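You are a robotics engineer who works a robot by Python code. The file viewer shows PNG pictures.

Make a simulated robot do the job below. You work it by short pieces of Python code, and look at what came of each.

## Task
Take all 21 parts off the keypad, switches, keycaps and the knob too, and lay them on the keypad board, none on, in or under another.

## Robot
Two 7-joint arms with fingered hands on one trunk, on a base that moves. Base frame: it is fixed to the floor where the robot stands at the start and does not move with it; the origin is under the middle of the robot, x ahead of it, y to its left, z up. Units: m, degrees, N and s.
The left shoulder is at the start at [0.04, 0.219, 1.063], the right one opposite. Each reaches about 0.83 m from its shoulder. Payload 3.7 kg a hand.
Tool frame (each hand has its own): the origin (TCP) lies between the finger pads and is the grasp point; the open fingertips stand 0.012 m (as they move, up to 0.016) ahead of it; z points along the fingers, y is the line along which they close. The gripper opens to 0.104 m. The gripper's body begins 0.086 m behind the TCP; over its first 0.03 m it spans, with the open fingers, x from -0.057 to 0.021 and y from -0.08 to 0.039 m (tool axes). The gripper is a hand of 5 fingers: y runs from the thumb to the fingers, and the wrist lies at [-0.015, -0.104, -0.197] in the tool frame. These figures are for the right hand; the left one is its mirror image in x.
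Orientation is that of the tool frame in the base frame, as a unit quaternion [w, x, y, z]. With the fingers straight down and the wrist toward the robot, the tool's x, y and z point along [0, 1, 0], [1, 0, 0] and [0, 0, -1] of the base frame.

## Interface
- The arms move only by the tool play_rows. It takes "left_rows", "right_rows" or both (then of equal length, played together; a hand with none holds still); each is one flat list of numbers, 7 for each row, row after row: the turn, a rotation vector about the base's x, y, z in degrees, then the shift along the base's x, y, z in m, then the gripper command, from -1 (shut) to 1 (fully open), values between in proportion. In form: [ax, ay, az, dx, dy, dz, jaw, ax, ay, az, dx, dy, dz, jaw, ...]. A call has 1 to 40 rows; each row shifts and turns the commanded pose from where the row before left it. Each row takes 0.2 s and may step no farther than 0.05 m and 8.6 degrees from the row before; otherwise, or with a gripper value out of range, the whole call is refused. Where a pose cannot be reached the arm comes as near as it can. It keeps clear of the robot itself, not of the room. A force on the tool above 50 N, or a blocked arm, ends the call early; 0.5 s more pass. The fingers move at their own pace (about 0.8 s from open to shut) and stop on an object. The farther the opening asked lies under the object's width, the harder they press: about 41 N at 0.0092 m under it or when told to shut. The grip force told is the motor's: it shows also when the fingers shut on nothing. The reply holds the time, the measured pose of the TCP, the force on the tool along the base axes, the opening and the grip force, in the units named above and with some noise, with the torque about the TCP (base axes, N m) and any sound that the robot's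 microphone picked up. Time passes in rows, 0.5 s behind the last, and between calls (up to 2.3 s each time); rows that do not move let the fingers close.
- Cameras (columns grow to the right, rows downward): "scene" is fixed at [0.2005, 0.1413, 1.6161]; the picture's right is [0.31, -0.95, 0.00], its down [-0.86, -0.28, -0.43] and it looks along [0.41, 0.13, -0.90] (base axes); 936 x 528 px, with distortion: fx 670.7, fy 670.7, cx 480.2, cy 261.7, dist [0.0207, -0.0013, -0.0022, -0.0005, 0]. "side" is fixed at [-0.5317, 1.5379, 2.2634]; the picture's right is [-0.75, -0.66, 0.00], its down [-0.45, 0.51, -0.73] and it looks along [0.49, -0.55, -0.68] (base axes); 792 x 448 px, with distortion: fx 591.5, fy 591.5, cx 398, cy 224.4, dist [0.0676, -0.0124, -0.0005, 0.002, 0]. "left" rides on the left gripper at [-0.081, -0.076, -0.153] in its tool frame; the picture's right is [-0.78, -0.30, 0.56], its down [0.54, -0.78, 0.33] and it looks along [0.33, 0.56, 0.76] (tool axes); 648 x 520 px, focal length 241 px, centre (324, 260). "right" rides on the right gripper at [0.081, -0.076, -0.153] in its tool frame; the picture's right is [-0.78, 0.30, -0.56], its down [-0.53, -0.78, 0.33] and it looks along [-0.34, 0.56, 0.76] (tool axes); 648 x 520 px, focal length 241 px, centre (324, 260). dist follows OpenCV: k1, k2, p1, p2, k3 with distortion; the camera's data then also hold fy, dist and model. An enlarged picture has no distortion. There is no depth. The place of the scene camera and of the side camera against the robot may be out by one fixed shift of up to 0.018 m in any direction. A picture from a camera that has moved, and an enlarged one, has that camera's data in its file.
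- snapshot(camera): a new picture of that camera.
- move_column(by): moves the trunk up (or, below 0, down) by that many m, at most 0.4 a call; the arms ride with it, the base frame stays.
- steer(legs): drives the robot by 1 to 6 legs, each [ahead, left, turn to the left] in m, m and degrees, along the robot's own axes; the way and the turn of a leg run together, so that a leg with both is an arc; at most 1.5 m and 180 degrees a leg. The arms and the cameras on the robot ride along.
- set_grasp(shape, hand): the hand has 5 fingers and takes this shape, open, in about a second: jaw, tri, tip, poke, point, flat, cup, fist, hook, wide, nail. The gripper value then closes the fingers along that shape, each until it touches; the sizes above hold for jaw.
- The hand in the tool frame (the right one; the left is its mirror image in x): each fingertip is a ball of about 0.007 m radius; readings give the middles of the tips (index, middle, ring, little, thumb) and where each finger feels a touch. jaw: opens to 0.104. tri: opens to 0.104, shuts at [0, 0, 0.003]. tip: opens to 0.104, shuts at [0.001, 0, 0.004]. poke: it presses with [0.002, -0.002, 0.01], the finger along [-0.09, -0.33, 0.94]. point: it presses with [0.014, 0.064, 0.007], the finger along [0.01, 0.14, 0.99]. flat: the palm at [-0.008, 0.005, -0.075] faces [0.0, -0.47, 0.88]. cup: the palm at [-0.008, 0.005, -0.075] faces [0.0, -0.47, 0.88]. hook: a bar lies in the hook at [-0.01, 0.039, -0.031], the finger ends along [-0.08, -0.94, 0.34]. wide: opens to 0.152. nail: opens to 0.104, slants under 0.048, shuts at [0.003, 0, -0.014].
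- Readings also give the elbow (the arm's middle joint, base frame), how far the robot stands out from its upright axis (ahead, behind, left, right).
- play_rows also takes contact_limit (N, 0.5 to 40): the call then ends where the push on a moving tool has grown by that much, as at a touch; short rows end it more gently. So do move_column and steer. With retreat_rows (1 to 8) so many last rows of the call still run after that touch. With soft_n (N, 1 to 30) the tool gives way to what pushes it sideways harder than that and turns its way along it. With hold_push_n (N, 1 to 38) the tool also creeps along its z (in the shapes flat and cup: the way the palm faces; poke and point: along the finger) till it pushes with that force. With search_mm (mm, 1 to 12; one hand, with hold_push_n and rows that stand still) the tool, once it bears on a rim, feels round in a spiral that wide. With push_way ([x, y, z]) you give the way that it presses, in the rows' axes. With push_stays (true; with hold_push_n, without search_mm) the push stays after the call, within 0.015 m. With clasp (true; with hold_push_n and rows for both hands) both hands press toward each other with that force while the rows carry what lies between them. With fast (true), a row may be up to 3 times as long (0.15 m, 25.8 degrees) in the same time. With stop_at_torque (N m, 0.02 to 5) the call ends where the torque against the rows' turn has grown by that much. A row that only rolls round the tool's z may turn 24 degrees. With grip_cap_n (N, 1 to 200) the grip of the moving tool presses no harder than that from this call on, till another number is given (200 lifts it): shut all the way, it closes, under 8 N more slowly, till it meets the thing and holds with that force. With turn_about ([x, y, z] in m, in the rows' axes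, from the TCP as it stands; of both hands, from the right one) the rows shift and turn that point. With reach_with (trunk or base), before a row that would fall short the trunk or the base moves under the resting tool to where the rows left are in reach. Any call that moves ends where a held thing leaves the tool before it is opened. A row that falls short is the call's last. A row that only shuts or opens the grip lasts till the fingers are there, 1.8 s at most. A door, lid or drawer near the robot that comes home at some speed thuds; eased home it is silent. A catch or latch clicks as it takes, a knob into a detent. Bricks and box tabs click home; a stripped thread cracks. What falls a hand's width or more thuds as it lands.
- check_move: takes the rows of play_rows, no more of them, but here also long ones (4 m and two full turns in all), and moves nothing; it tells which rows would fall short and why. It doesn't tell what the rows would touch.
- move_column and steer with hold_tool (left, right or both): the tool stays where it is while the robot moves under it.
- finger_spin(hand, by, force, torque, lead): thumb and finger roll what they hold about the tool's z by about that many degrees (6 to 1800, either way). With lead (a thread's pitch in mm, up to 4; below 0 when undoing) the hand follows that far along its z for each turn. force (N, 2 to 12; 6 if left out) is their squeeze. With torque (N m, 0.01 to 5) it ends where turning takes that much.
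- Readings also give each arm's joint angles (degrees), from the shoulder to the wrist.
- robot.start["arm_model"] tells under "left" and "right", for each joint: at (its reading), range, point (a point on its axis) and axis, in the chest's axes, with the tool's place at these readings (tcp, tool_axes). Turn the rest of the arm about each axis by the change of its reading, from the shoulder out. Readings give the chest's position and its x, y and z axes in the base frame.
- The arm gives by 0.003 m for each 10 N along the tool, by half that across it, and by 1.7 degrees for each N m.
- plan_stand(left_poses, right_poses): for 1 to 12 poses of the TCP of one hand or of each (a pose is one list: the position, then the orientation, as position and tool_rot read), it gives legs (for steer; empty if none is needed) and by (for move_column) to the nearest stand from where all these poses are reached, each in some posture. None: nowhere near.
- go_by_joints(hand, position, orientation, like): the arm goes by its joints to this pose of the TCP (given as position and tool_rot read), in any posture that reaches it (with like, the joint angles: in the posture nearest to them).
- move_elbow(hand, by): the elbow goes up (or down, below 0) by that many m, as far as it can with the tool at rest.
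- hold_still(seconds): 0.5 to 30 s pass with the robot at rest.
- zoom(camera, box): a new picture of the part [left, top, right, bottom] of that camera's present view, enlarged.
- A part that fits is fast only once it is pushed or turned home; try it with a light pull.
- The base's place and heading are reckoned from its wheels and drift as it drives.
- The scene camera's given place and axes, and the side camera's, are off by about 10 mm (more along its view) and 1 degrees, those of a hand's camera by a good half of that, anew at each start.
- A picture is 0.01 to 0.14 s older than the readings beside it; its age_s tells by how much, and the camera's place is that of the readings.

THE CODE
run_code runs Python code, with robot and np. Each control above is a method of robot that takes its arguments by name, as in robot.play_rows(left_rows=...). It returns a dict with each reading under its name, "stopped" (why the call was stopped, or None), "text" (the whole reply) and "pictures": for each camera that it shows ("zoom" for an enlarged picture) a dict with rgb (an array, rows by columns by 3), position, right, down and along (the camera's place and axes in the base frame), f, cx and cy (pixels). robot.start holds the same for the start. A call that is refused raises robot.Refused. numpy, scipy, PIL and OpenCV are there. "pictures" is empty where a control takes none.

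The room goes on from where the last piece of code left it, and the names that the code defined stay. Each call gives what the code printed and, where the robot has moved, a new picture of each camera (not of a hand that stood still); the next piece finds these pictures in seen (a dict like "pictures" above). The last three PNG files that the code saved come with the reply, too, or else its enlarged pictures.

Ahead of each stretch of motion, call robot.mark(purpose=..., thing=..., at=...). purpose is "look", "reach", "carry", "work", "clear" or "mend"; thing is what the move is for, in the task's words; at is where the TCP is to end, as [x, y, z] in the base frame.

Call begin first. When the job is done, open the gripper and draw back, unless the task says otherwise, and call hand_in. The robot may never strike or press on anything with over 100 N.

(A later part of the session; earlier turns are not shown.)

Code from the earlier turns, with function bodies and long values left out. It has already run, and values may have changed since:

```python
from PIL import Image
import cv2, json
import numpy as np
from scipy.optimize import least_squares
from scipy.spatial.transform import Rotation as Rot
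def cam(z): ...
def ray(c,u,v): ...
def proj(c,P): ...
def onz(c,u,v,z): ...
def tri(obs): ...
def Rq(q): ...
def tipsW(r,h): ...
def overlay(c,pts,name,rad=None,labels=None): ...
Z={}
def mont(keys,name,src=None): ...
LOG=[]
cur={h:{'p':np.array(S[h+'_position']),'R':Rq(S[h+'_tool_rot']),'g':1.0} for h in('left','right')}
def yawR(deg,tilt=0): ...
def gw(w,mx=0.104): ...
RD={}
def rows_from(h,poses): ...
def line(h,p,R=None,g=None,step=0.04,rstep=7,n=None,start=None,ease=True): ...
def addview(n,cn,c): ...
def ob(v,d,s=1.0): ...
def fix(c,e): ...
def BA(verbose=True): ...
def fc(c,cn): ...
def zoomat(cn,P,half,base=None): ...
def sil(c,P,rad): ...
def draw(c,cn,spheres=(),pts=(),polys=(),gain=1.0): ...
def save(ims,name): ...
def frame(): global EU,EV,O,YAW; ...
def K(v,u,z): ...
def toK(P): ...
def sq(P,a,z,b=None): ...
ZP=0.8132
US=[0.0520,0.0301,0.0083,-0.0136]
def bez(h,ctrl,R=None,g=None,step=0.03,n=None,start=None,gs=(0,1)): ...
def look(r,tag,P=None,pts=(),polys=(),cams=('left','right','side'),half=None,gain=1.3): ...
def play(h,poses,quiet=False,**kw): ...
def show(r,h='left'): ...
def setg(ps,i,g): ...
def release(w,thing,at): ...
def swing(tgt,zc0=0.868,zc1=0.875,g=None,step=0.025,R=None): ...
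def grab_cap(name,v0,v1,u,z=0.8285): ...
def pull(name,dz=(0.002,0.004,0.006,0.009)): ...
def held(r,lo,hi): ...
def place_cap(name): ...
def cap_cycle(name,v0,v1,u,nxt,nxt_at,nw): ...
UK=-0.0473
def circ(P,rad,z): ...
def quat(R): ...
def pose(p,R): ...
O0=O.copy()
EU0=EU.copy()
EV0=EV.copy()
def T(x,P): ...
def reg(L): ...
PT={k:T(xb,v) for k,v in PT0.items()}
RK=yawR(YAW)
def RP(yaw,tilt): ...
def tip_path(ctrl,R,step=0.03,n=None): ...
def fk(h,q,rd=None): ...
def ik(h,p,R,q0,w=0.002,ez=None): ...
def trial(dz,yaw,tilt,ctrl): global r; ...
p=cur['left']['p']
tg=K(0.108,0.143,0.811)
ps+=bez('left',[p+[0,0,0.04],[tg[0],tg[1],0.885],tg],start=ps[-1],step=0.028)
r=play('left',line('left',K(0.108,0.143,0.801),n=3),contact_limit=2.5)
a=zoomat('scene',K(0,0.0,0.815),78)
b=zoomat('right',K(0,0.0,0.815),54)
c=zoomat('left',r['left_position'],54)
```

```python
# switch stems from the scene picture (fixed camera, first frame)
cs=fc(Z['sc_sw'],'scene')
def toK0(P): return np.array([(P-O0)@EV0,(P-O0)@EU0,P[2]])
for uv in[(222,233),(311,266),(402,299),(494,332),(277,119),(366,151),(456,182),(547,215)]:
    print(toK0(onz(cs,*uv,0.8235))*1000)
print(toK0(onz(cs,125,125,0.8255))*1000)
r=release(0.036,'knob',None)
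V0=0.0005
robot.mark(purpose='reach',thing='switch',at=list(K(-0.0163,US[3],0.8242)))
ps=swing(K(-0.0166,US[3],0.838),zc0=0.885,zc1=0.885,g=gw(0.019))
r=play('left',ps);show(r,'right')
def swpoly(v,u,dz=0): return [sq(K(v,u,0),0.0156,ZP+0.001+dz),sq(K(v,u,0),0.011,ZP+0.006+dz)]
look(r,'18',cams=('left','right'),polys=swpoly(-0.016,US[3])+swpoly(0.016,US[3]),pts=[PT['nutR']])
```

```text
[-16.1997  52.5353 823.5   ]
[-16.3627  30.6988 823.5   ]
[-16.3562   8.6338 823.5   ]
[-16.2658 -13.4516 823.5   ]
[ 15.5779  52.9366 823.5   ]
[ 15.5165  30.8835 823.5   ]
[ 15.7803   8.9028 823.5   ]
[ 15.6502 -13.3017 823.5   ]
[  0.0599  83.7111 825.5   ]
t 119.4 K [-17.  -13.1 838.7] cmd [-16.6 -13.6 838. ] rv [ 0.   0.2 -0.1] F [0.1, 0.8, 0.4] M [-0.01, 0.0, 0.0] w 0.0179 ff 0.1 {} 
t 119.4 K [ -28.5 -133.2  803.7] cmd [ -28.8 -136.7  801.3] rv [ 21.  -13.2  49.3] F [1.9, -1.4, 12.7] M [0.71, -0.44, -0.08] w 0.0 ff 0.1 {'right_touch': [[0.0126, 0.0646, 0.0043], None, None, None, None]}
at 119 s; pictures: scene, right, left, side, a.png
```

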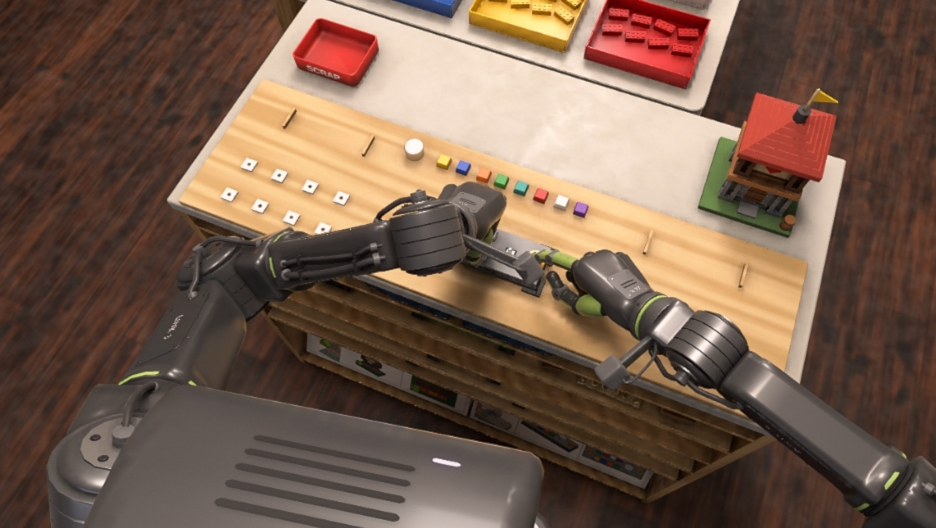

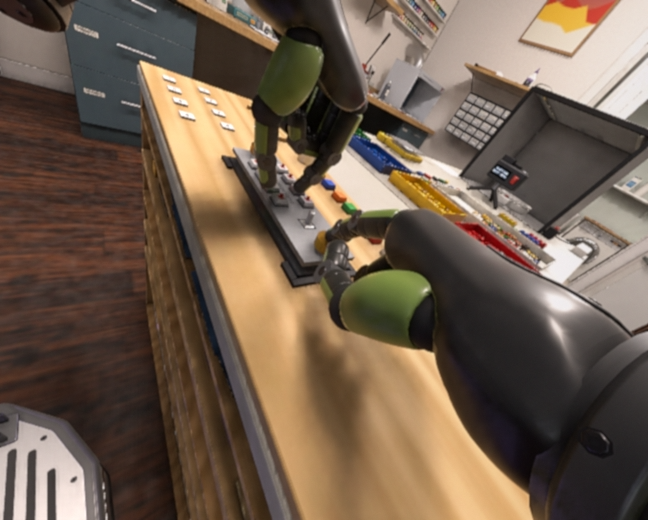

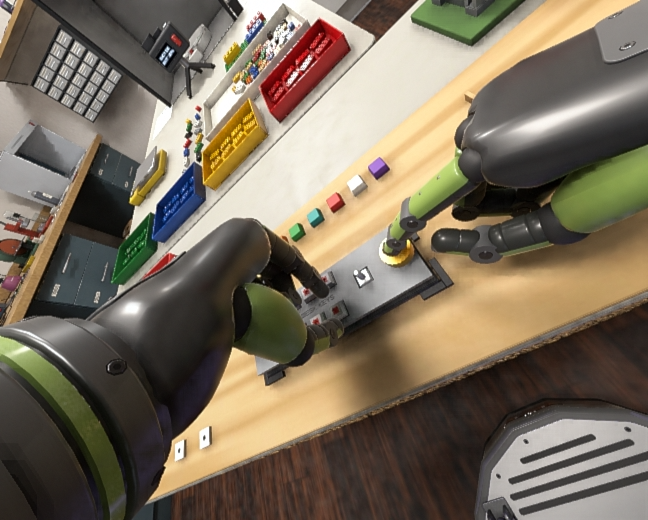

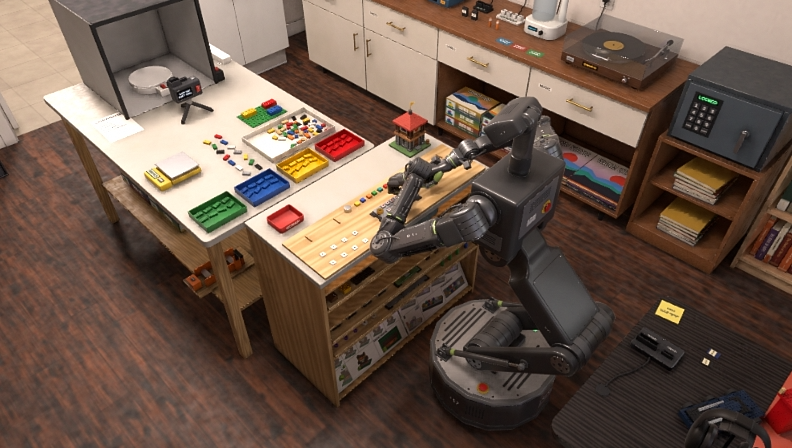

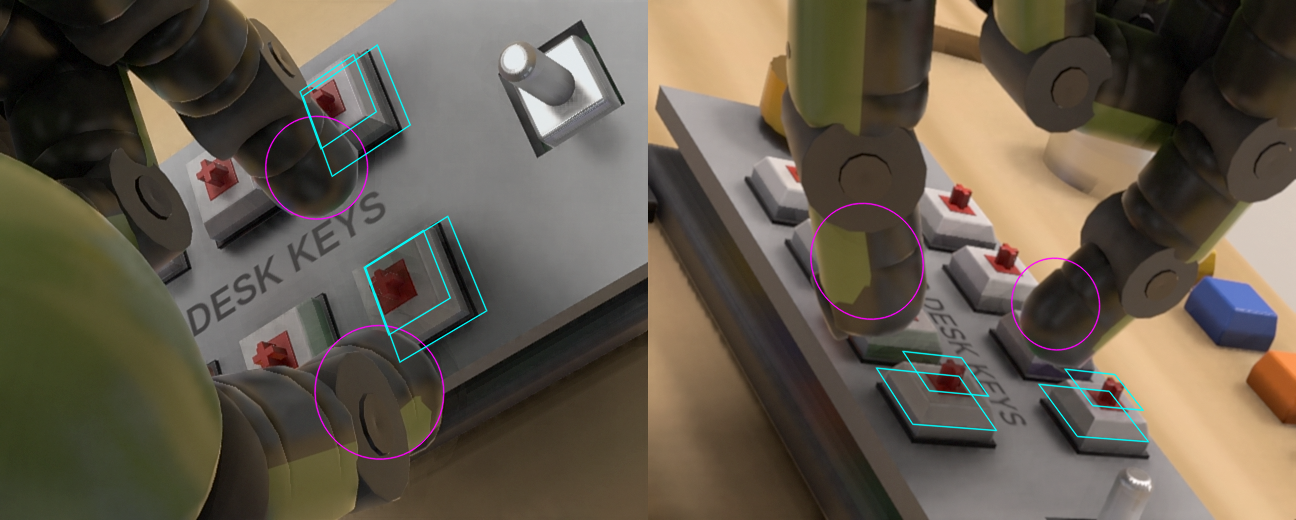

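```python
r=play('left',line('left',K(-0.0166,US[3]+0.0003,0.8215),n=4),contact_limit=4)
print(r['left_fingertips'][0],r['left_fingertips'][4],r['left_elbow'])
look(r,'19',cams=('left','right'))
```

```text
t 120.9 K [-16.1 -13.3 824.8] cmd [-16.6 -13.4 824.8] rv [ 0.1 -0.1 -0.1] F [-0.6, 0.8, 2.0] M [0.01, -0.02, 0.02] w 0.0181 ff 0.2 {} STOP stopped in row 4 (left hand): the force on the tool changed by as much as was asked; the commanded pose now lies on the row's line, as far along as the tool got
[-0.0013, 0.0166, 0.004] [0.0006, -0.0177, 0.0026] [0.4054, 0.5488, 0.8792]
at 121 s; pictures: scene, right, left, side, a.png
```

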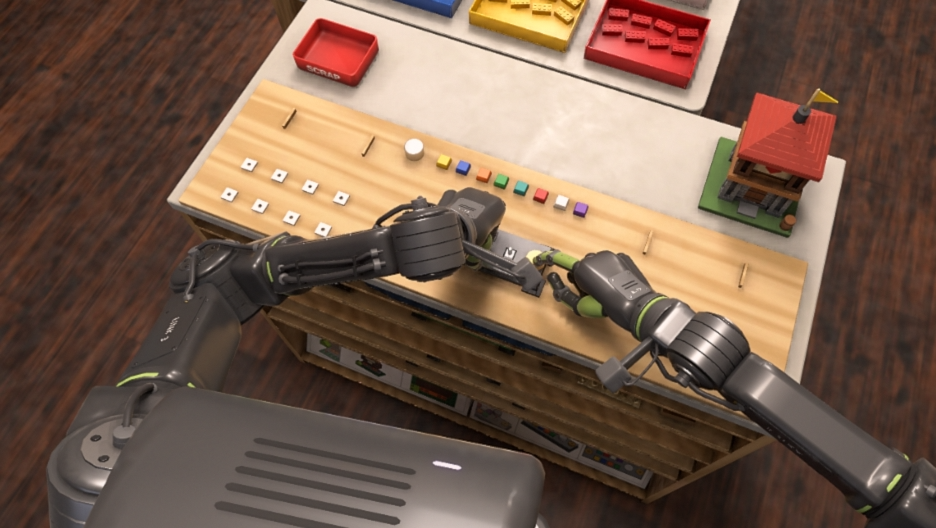

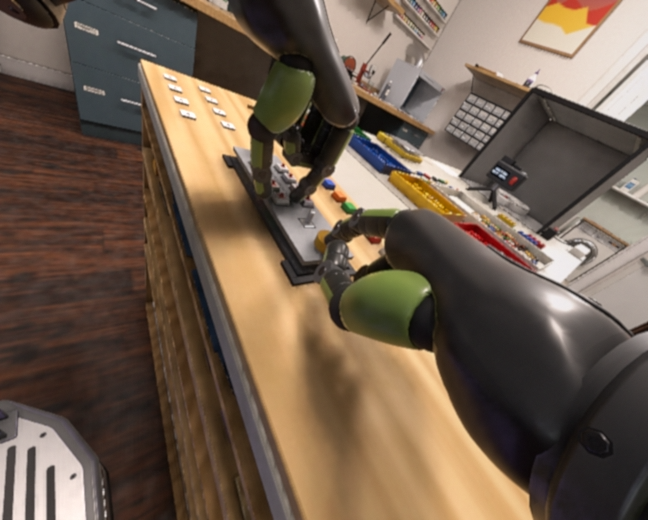

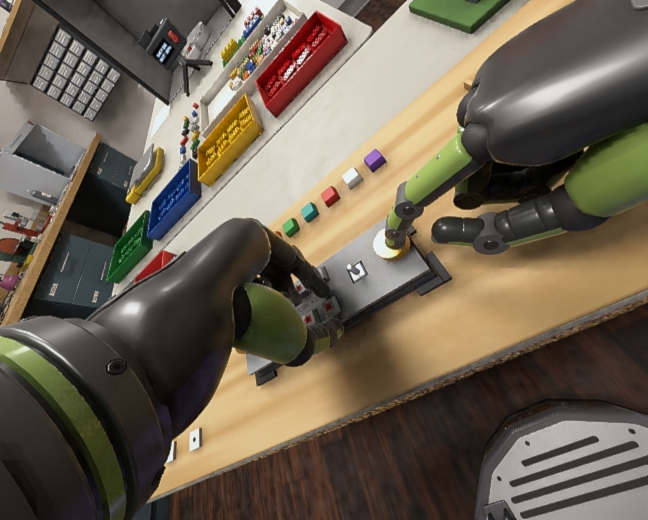

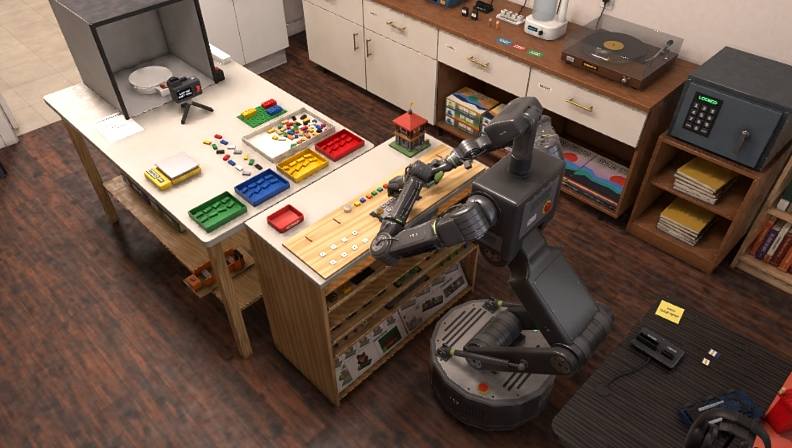

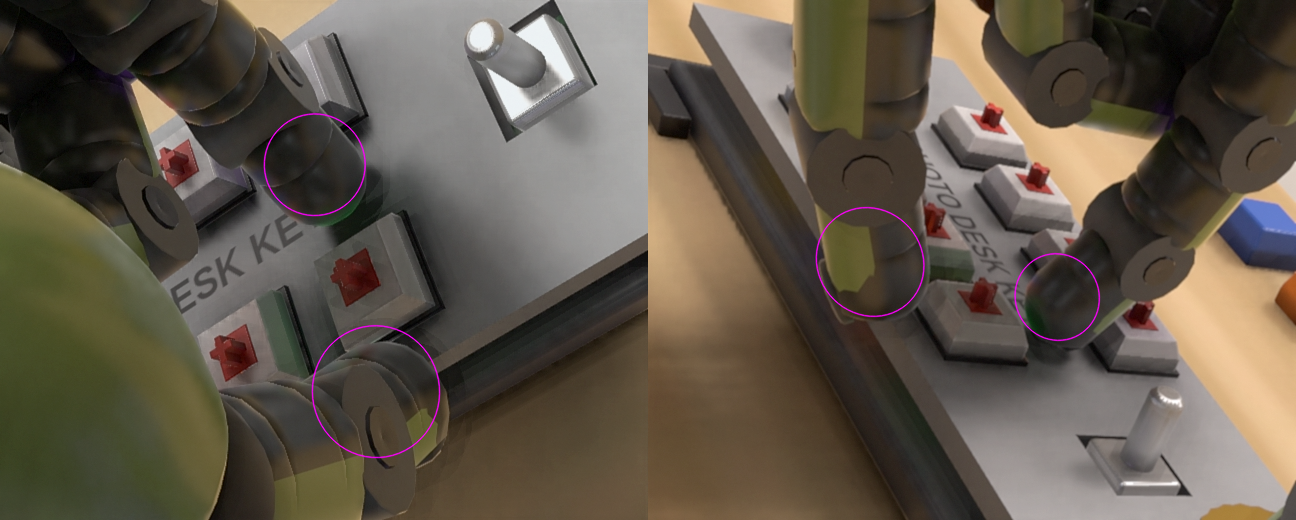

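```python
p=K(-0.0164,US[3]+0.0003,0.8238)
r=play('left',[(p,RK,gw(0.014)),(p,RK,-1),(p,RK,-1),(p,RK,-1)],grip_cap_n=22)
print(r['left_fingertips'][0],r['left_fingertips'][4]);show(r,'right')
look(r,'20',cams=('left','right'))
```

```text
t 123.4 K [-17.9 -13.9 824.6] cmd [-16.4 -13.3 823.8] rv [ 0.1 -0.1  0.1] F [-1.0, 1.1, 3.7] M [0.0, -0.03, 0.03] w 0.0009 ff 10.9 {'left_touch': [[0.001, 0.0094, 0.0098], None, None, None, [0.003, -0.0021, 0.0094]]} 
[-0.0012, 0.0097, 0.0039] [0.0008, -0.0016, 0.0032]
t 123.4 K [ -29.3 -136.7  798.9] cmd [ -28.8 -136.7  801.3] rv [ 21.1 -13.4  49.2] F [-3.1, -6.8, 12.4] M [0.86, -0.57, -0.12] w 0.0 ff 0.0 {'right_touch': [[0.0121, 0.0709, 0.0025], None, None, None, None]}
at 123 s; pictures: scene, right, left, side, a.png
```

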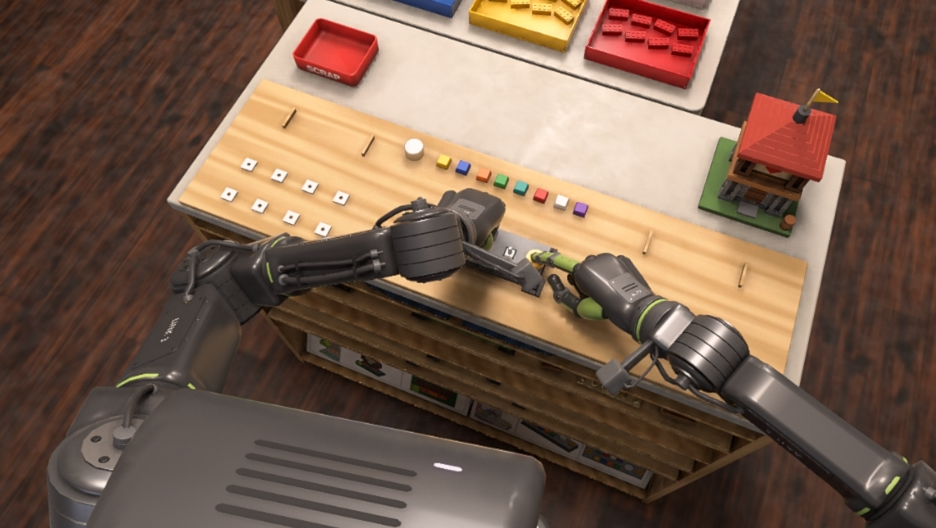

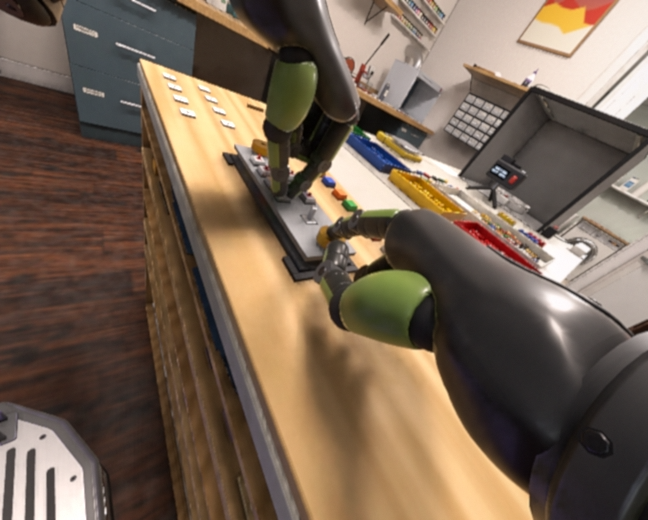

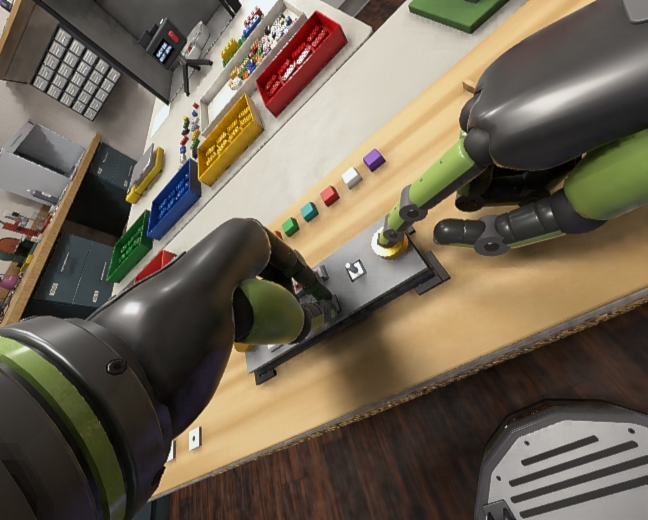

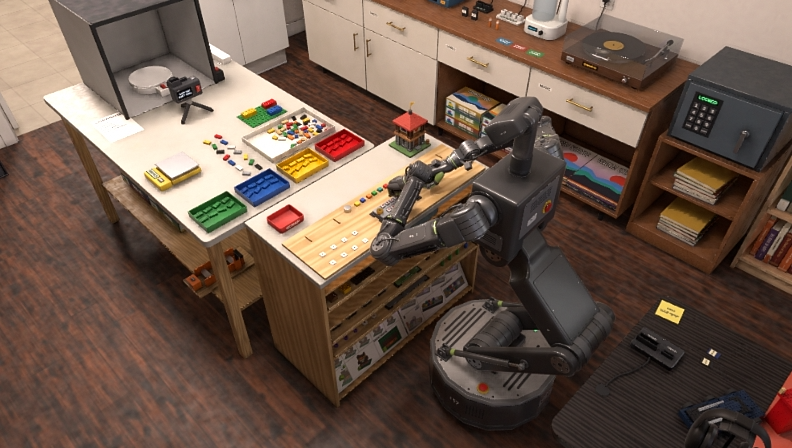

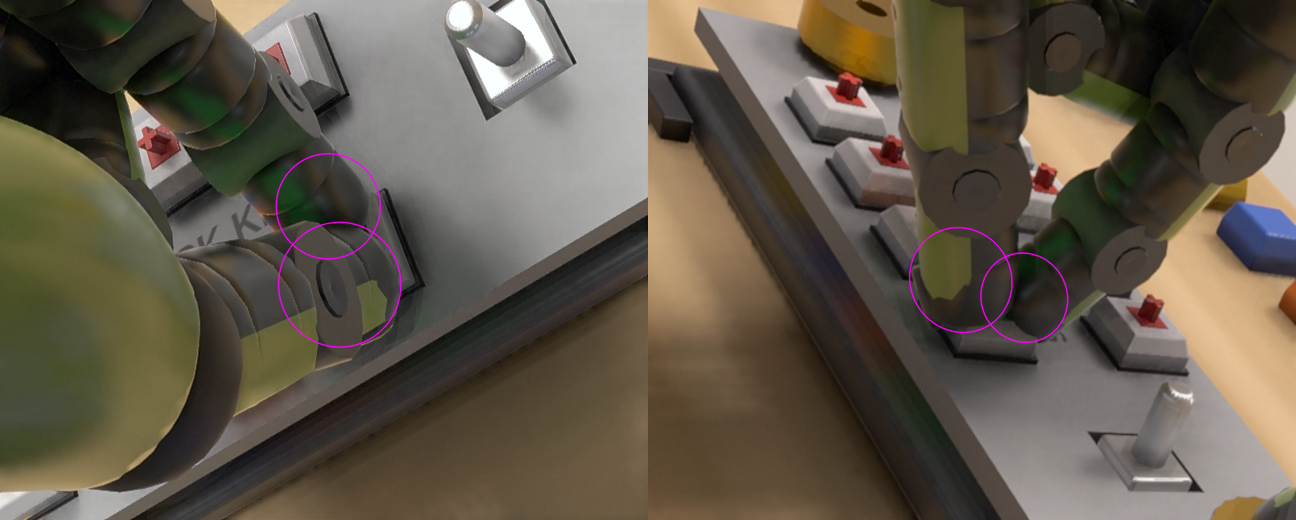

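```python
P=K(-0.016,US[3],0.818)
a=zoomat('right',P,27);b=zoomat('left',P,27);c=zoomat('side',P,25)
g=lambda im:(255*(im/255.)**(1/1.7)).astype(np.uint8)
save([g(a['rgb']),g(b['rgb'])],'a.png');save([g(c['rgb'])],'b.png')
print(LOG[-1]['text'])
```

```text
t: 123.4
left_position: [0.5745, 0.2798, 0.8246]
left_tool_rot: [0.0, 0.73, 0.683, 0.001]
left_force: [-1.0, 1.1, 3.7]
left_mean force: [-0.31, 0.73, 3.49]
left_moment: [0.0, -0.03, 0.03]
left_grip_width: 0.0009
left_finger_force: 10.9
left_shape: tip
left_fingertips: [[-0.0012, 0.0097, 0.0039], [0.0099, -0.0028, -0.0517], [0.0243, -0.0068, -0.0599], [0.0369, -0.0072, -0.0664], [0.0008, -0.0016, 0.0032]]
left_touch: [[0.001, 0.0094, 0.0098], -, -, -, [0.003, -0.0021, 0.0094]]
left_joint angles: [49.2, 24.0, -54.2, 122.0, 26.3, -105.8, 59.7]
left_elbow: [0.4054, 0.5488, 0.8792]
right_position: [0.5548, 0.1581, 0.7989]
right_tool_rot: [-0.053, 0.366, 0.907, 0.203]
right_force: [-3.1, -6.8, 12.4]
right_mean force: [-3.38, -7.81, 11.77]
right_still pressing with: 14
right_moment: [0.86, -0.57, -0.12]
right_grip_width: 0.0
right_finger_force: 0.0
right_shape: point
right_fingertips: [[0.0141, 0.0665, -0.0005], [-0.0099, -0.0068, -0.057], [-0.0251, -0.0089, -0.063], [-0.0371, -0.0105, -0.0674], [0.0176, 0.0301, -0.0274]]
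right_touch: [[0.0121, 0.0709, 0.0025], -, -, -, -]
right_joint angles: [60.0, 56.2, -79.9, 121.2, -123.9, 28.5, -149.1]
right_elbow: [0.3394, -0.2523, 0.9723]
left joints allow a turn about the tool's z of: [230.0, -100.0]
trunk travel left (down, up): [-0.303, 0.168]
robot x, y, heading: [0.1319, 0.2175, -0.4]
stands out: [0.486, 0.398, 0.404, 0.54]
chest position: [0.1305, 0.2183, 1.066]
chest axes: [[1.0, -0.0014, 0.0009], [0.0014, 1.0, 0.0018], [-0.0009, -0.0018, 1.0]]
at 123 s; pictures: a.png, b.png
```

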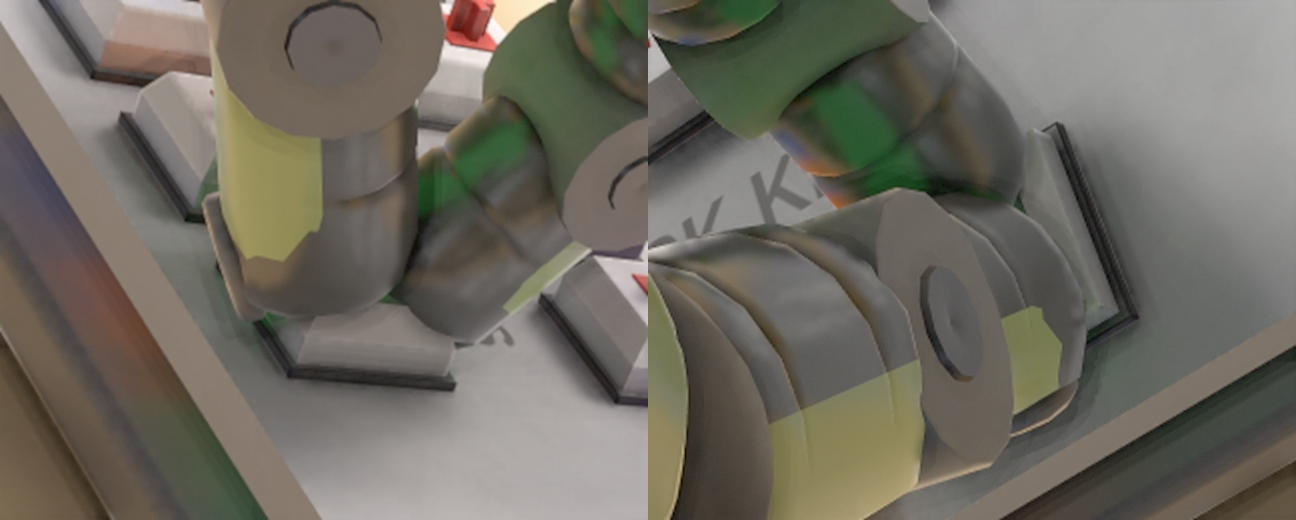

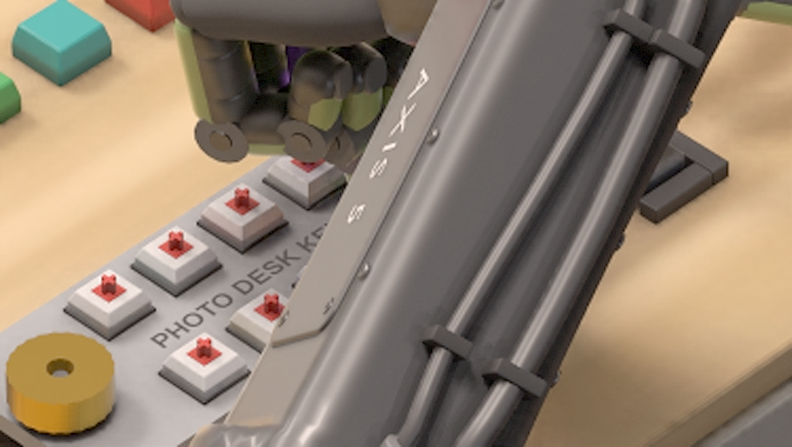

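```python
robot.mark(purpose='mend',thing='switch',at=list(K(-0.0164,US[3],0.842)))
r=play('left',[(K(-0.0164,US[3]+0.0003,0.8275),RK,-1)])
print(r['left_fingertips'][0],r['left_fingertips'][4]);show(r,'right')
a=zoomat('right',P,27);b=zoomat('left',P,27)
save([g(a['rgb']),g(b['rgb'])],'a.png')
```

```text
t 124.8 K [-16.9 -13.4 827.1] cmd [-16.4 -13.3 827.5] rv [0.  0.2 0. ] F [-1.5, 0.8, 0.5] M [-0.04, 0.04, 0.07] w 0.0 ff 21.7 {'left_touch': [[0.0028, 0.0103, 0.0105], None, None, None, [0.0052, -0.004, 0.0101]], 'heard': 'pop'} 
[-0.0013, 0.0092, 0.003] [0.0008, -0.0016, 0.0032]
t 124.8 K [ -29.5 -135.4  801.2] cmd [ -28.8 -136.7  801.3] rv [ 21.4 -13.8  49.5] F [-1.1, -3.7, 14.6] M [0.94, -0.65, -0.14] w 0.0 ff 0.1 {'right_touch': [[0.012, 0.0701, 0.0032], None, None, None, None], 'heard': 'pop'}
at 125 s; pictures: scene, side, a.png
```

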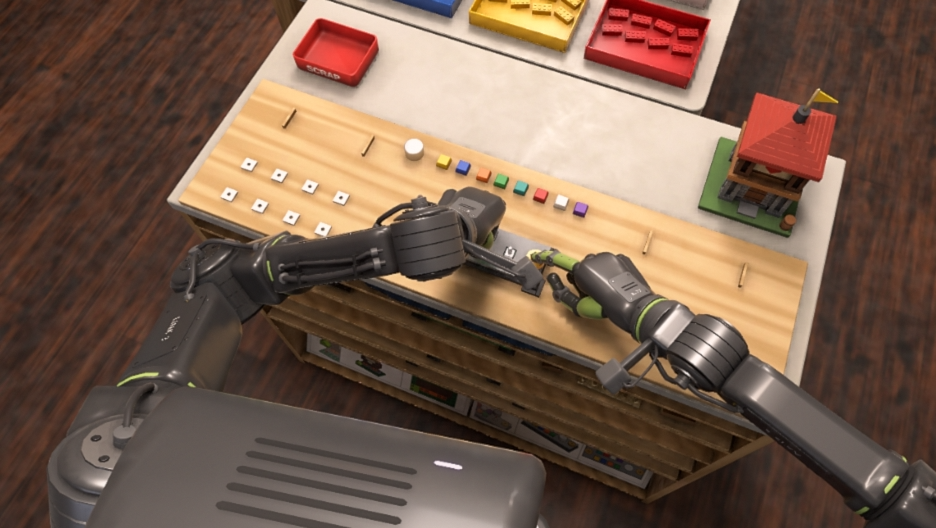

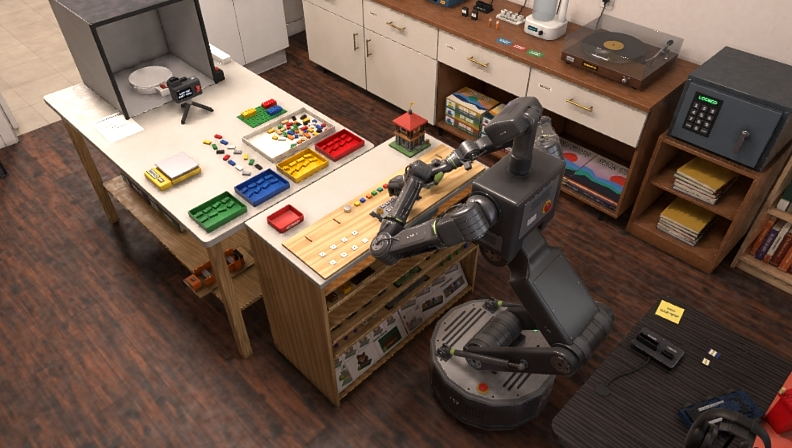

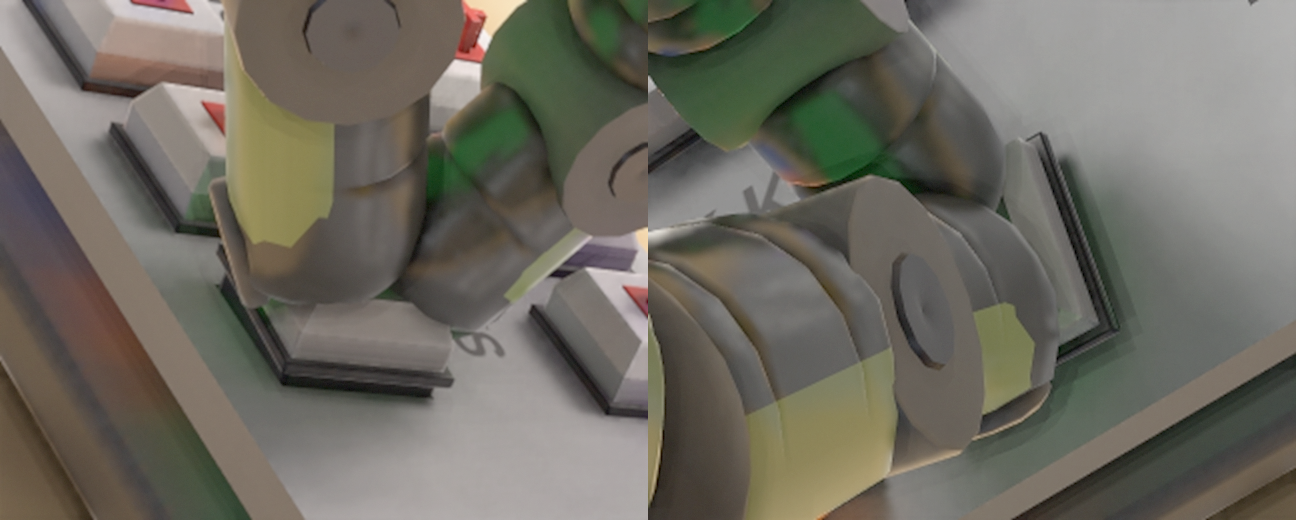

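```python
p=cur['left']['p']
robot.mark(purpose='work',thing='switch',at=list(p+[0,0,0.012]))
r=play('left',[(p+[0,0,d],RK,-1) for d in(0.003,0.007,0.012)],contact_limit=12)
assert held(r,0.011,0.018)
a=zoomat('right',np.array(r['left_position'])-[0,0,0.01],27);b=zoomat('left',np.array(r['left_position'])-[0,0,0.01],27)
Z['r_hold1']=a;Z['l_hold1']=b;RD['hold1']=r
save([g(a['rgb']),g(b['rgb'])],'a.png')
```

```text
t 125.9 K [-15.8 -12.3 839.5] cmd [-16.4 -13.3 839.5] rv [0.1 0.1 0. ] F [0.0, -0.2, 0.7] M [0.0, 0.02, 0.0] w 0.0 ff 21.5 {'left_touch': [[0.0038, 0.0103, 0.0102], None, None, None, [0.006, -0.0042, 0.0105]]}
at 126 s; pictures: scene, left, side, a.png
```

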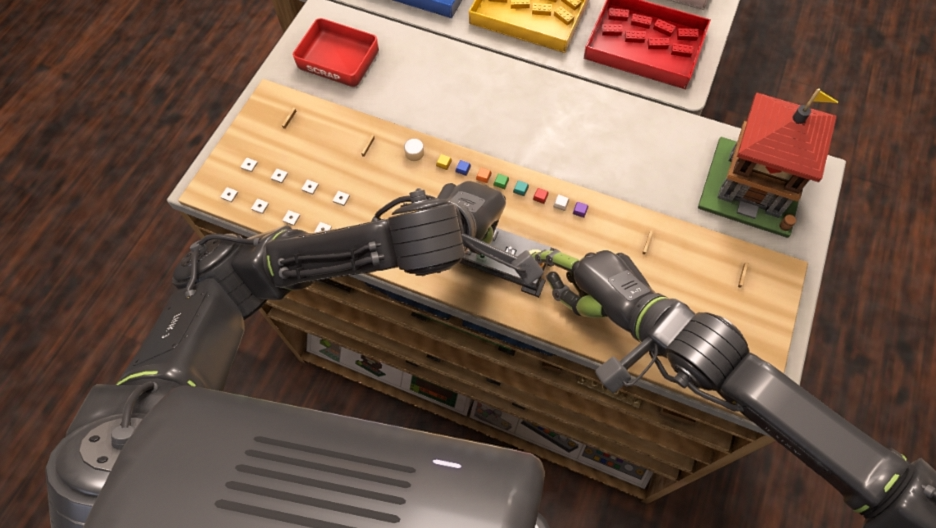

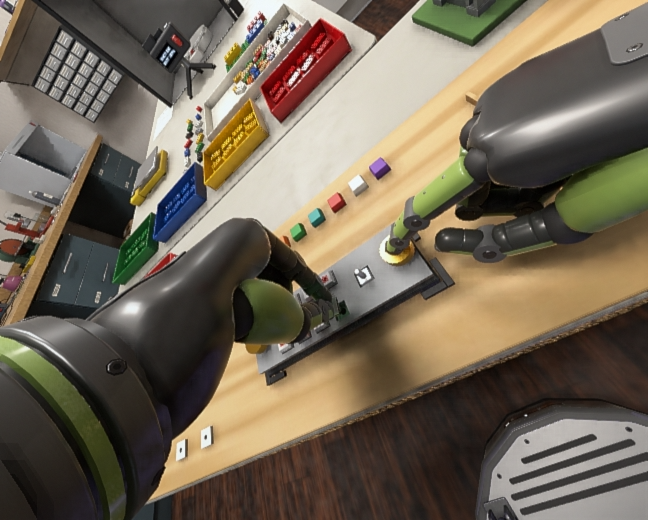

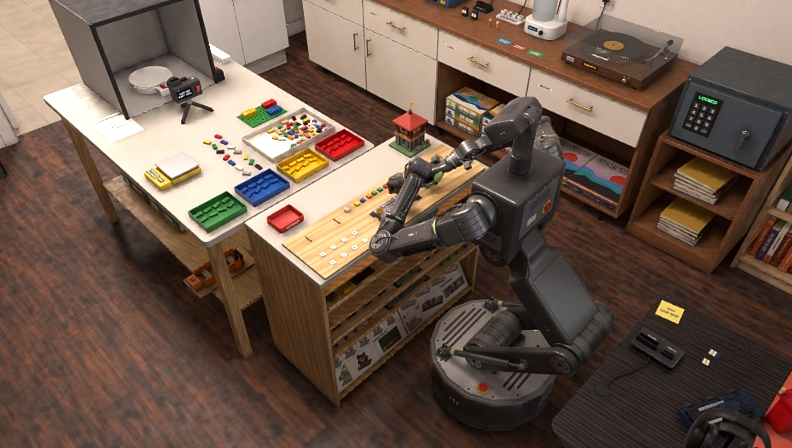

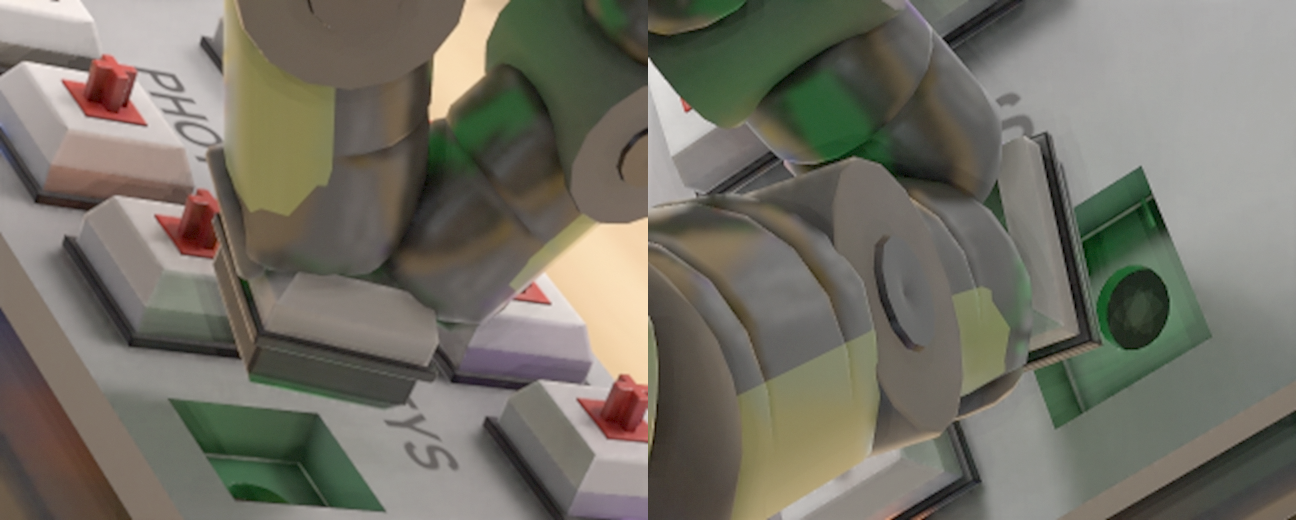

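```python
c=fc(Z['l_hold1'],'left');rr=RD['hold1']
for uv in[(493,166),(563,336),(409,428)]: print('hole',toK(onz(c,*uv,ZP))*1000)
zf=rr['left_position'][2]-0.0108
A_=onz(c,398,132,zf-0.0008);B_=onz(c,455,346,zf+0.0008)
print('flange',toK(A_)*1000,toK(B_)*1000,'tcp',toK(np.array(rr['left_position']))*1000)
H=PT['HN3']
OFF=np.array([0.003,0.0])   # switch centre from TCP (v,u)
def holder_tcp(n,z): return np.array([PT[n][0],PT[n][1],z])-EV*OFF[0]-EU*OFF[1]
p=cur['left']['p'];tg=holder_tcp('HN3',0.824)
robot.mark(purpose='carry',thing='switch',at=list(holder_tcp('HN3',0.813)))
ps=bez('left',[[p[0],p[1],0.885],[tg[0],tg[1],0.89],tg],step=0.03)
print(robot.check_move(left_rows=rows_from('left',ps))['text'].split('\n')[0])
r=play('left',ps);print(r['left_elbow']);show(r,'right')
P=np.array(r['left_position'])-[0,0,0.018]
a=zoomat('right',P,20);b=zoomat('left',P,32);c=zoomat('side',P,22);d=zoomat('scene',P,50)
Z['l_hv1']=b;RD['hv1']=r
hp=[sq(PT['HN3'],0.018,0.797),circ(PT['HN3'],0.0025,0.797)]
save([g(a['rgb']),draw(b,'left',polys=hp,gain=1.5)],'a.png');save([g(c['rgb']),d['rgb']],'b.png')
```

```text
hole [ -8.1773 -19.9939 813.2   ]
hole [-22.2551 -20.0495 813.2   ]
hole [-22.3252  -6.1256 813.2   ]
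flange [ -9.3217 -20.4338 827.9   ] [-25.727  -19.3878 829.5   ] tcp [-15.8054 -12.3448 839.5   ]
every row is in reach
t 128.9 K [-57.3 209.7 824.3] cmd [-58.1 209.2 824. ] rv [-0.1  0.1  0. ] F [0.0, 0.6, -0.2] M [-0.04, -0.01, 0.01] w 0.0 ff 22.2 {'left_touch': [[0.0039, 0.0099, 0.0108], None, None, None, [0.0057, -0.004, 0.0107]]} 
[0.2448, 0.7333, 0.9819]
t 128.9 K [ -28.2 -134.6  803. ] cmd [ -28.8 -136.7  801.3] rv [ 21.2 -13.8  49.1] F [3.0, -2.6, 15.4] M [0.86, -0.55, -0.19] w 0.0958 ff 0.1 {'right_touch': [[0.0112, 0.0677, 0.005], None, None, None, None]}
at 129 s; pictures: scene, right, left, side, a.png, b.png
```

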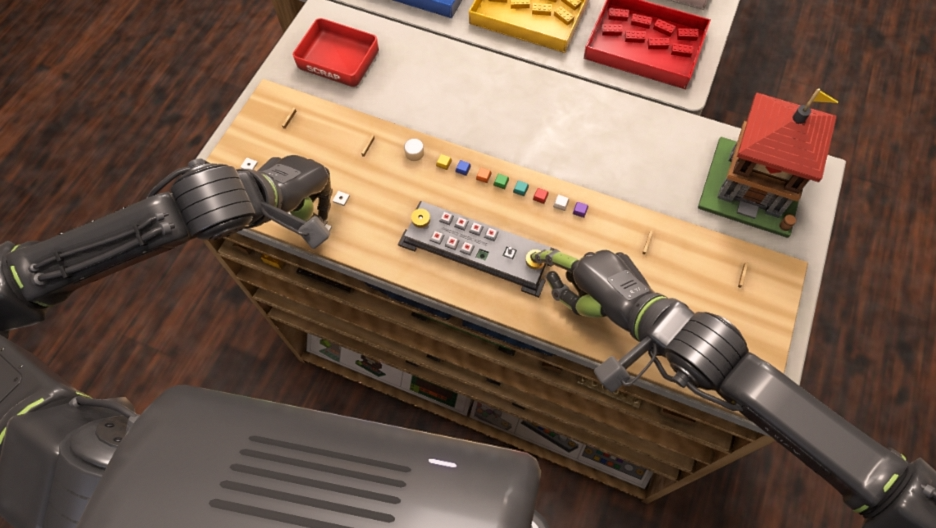

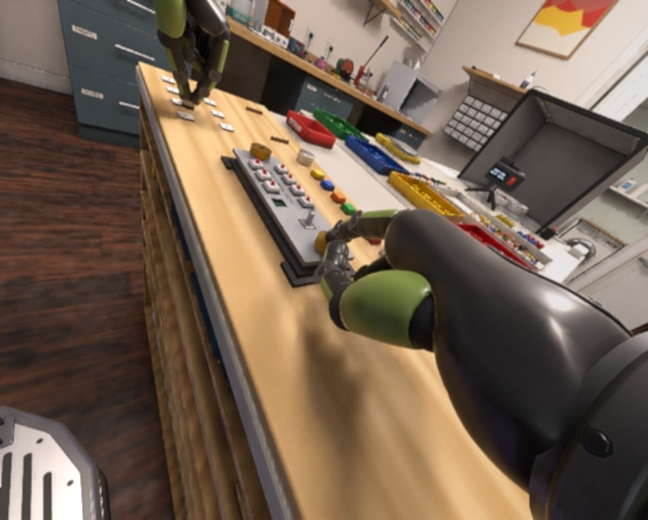

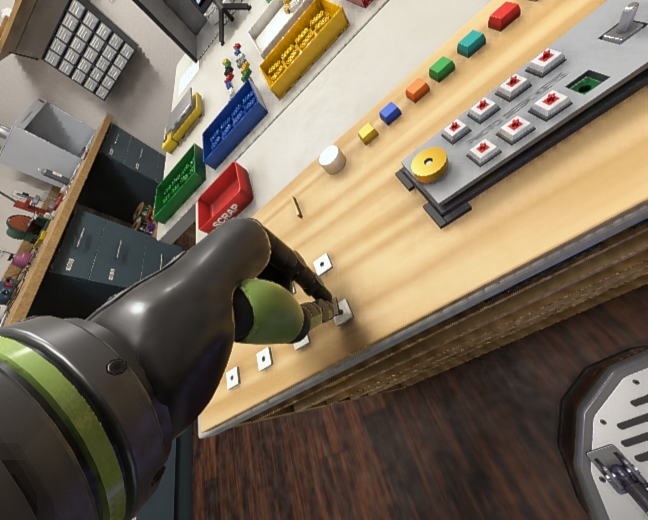

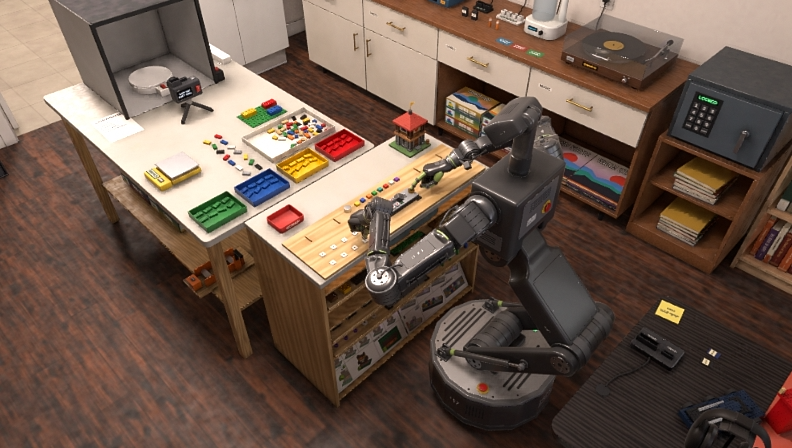

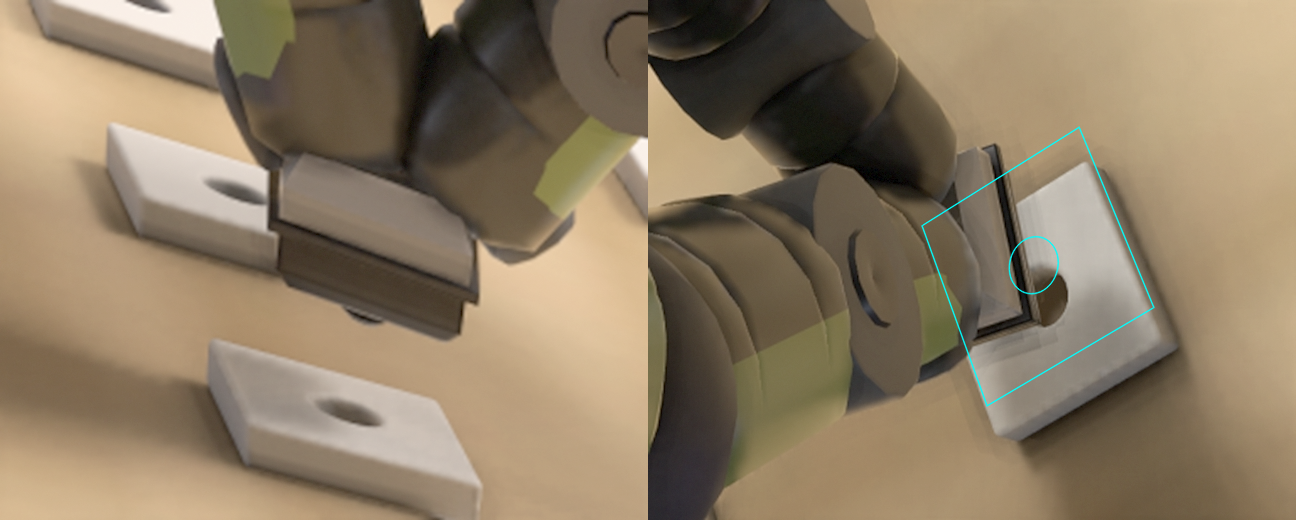

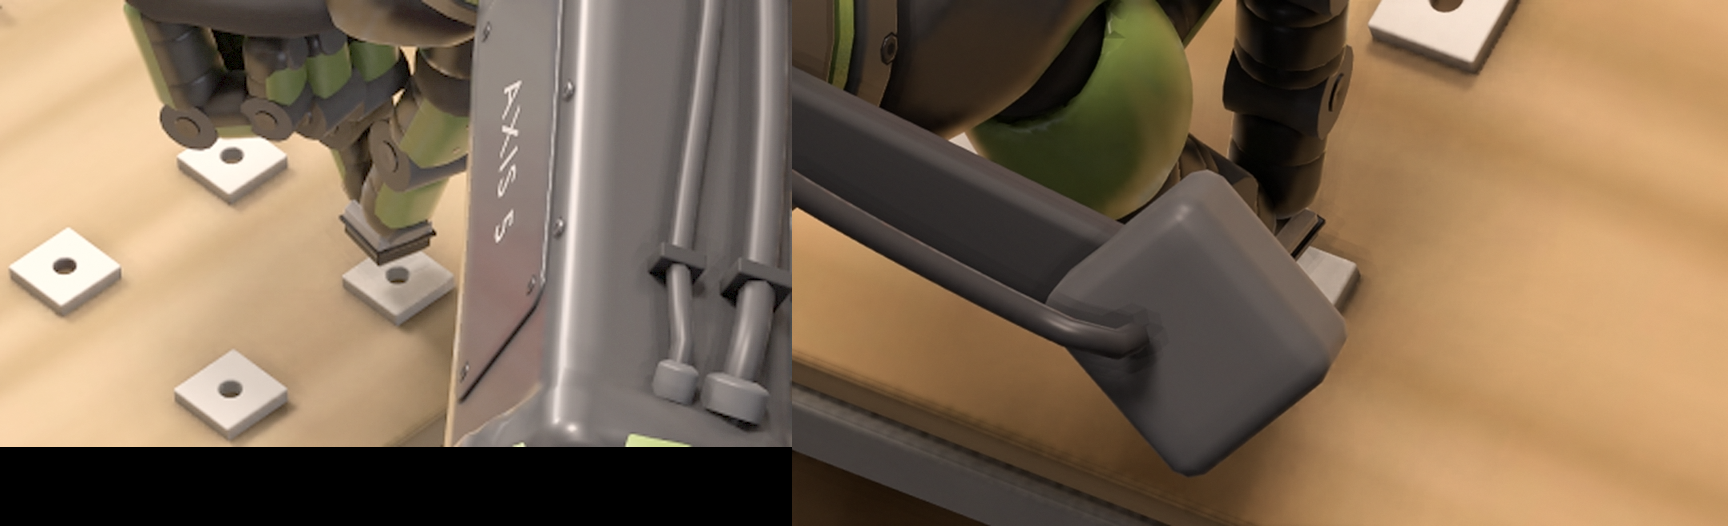

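```python
def anchored(c,cn,P,uv):
    c=fc(c,cn);o,d=ray(c,*uv);q=o+d*((P-o)@d);c=dict(c);c['position']=c['position']+(P-q);return c
H=PT['HN3']
cr=anchored(a,'right',H,(348,411));cl=anchored(b,'left',H,(395,295));cd=anchored(c,'side',H,(397.5,275))
print('holder seen by left at',toK(onz(fc(b,'left'),395,295,0.797))*1000,toK(H)*1000)
Rk=np.stack([EV,EU,[0,0,1]],1)
f_=0.0078;b_=0.0069
def mdl(x,q): return H+Rk@(x[:3]+Rot.from_rotvec(x[3:6]).apply(q))
def ob_(x):
    d=x[6]
    return [(cr,(-f_,-f_,0),(270,226),3),(cr,(f_,-f_,0),(478,300),3),(cr,(-b_,-b_,-d),(281,281),3),(cr,(b_,-b_,-d),(459,339),3),
    (cl,(f_,-f_,0.0008),(347,146),2),(cl,(-f_,-f_,0.0008),(386,321),2),
    (cd,(f_,f_,0.0005),(340,217),2),(cd,(-f_,f_,0.0005),(378,245),2),(cd,(-f_,-f_,0.0005),(435,230),2),(cd,(-b_,b_,-d),(379,265),2)]
def f(x): return np.concatenate([(proj(c_,mdl(x,np.array(q)))-uv)/s for c_,q,uv,s in ob_(x)])
s=least_squares(f,np.array([0,0,0.016,0,0,0,0.005]),x_scale=0.001)
print(s.x[:3]*1000,np.degrees(s.x[3:6]),s.x[6],np.round(s.fun,1))
for L in(0.007,0.008,0.009):
    tip=mdl(s.x,np.array([0,0,-L]));print(L,(toK(tip)-toK(H))*1000,proj(cr,tip))
```

```text
holder seen by left at [-57.984  209.3211 797.    ] [-55.0613 209.1546 796.9541]
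[ 0.8164  1.29   16.0329] [13.7835  0.4133 -7.7078] 0.004582178795898282 [-0.9  0.5 -0.1  0.6 -2.4 -1.2 -0.3  0.7 -1.  -1.6  0.1 -1.4 -0.5 -2.3  0.6  2.5  0.6  1.5 -1.   0.2]
0.007 [0.8791 2.9561 9.2344] [361.2531 288.5701]
0.008 [0.8881 3.1941 8.2632] [359.8539 299.4157]
0.009 [0.897  3.4321 7.292 ] [358.4604 310.2165]
at 129 s; pictures: none, as the robot has not moved
```

```python
def f(x):
    o=[(proj(c_,mdl(x,np.array(q)))-uv)/s for c_,q,uv,s in ob_(x)]
    o.append((proj(cr,mdl(x,np.array([0,0,-x[6]-0.0033])))-(366,315))/3)
    o.append(x[3:6]/np.radians([2,6,2]))
    return np.concatenate(o)
s=least_squares(f,np.array([0,0,0.016,0,0,0,0.005]),x_scale=0.001,loss='soft_l1')
print(s.x[:3]*1000,np.degrees(s.x[3:6]),s.x[6],np.round(s.fun,1))
tip=mdl(s.x,np.array([0,0,-s.x[6]-0.0033]));print((toK(tip)-toK(H))*1000)
def wire(c_,im,x):
    im=g(im).copy()
    for a_,z_ in[(f_,0),(b_,-x[6])]:
        pl=np.array([mdl(x,np.array([i*a_,j*a_,z_])) for i,j in[(-1,-1),(-1,1),(1,1),(1,-1)]])
        cv2.polylines(im,[np.round(proj(c_,pl)*16).astype(np.int32)],True,(0,255,255),1,cv2.LINE_AA,4)
    cv2.polylines(im,[np.round(proj(c_,sq(H,0.018,0.797))*16).astype(np.int32)],True,(255,0,0),1,cv2.LINE_AA,4)
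    cv2.polylines(im,[np.round(proj(c_,np.array([H,H+[0,0,0.012]]))*16).astype(np.int32)],False,(255,0,0),1,cv2.LINE_AA,4)
    return im
save([wire(cr,a['rgb'],s.x),wire(cl,b['rgb'],s.x)],'a.png')
im=wire(cd,c['rgb'],s.x)[170:340,300:500];save([cv2.resize(im,None,fx=3,fy=3,interpolation=cv2.INTER_CUBIC)],'b.png')
```

```text
[ 0.9412  1.0756 15.1949] [ 5.4437 -0.3827 -9.2022] 0.004269697120197563 [-0.9  0.3  0.1 -0.5 -1.7 -0.7  0.7  0.6 -0.  -3.1 -0.  -1.4 -0.4  0.  -0.1  5.8  0.8  1.3 -0.3  2.1 -0.4 -0.4  2.7 -0.1 -4.6]
[1.0491 1.7866 7.6595]
at 129 s; pictures: a.png, b.png
```

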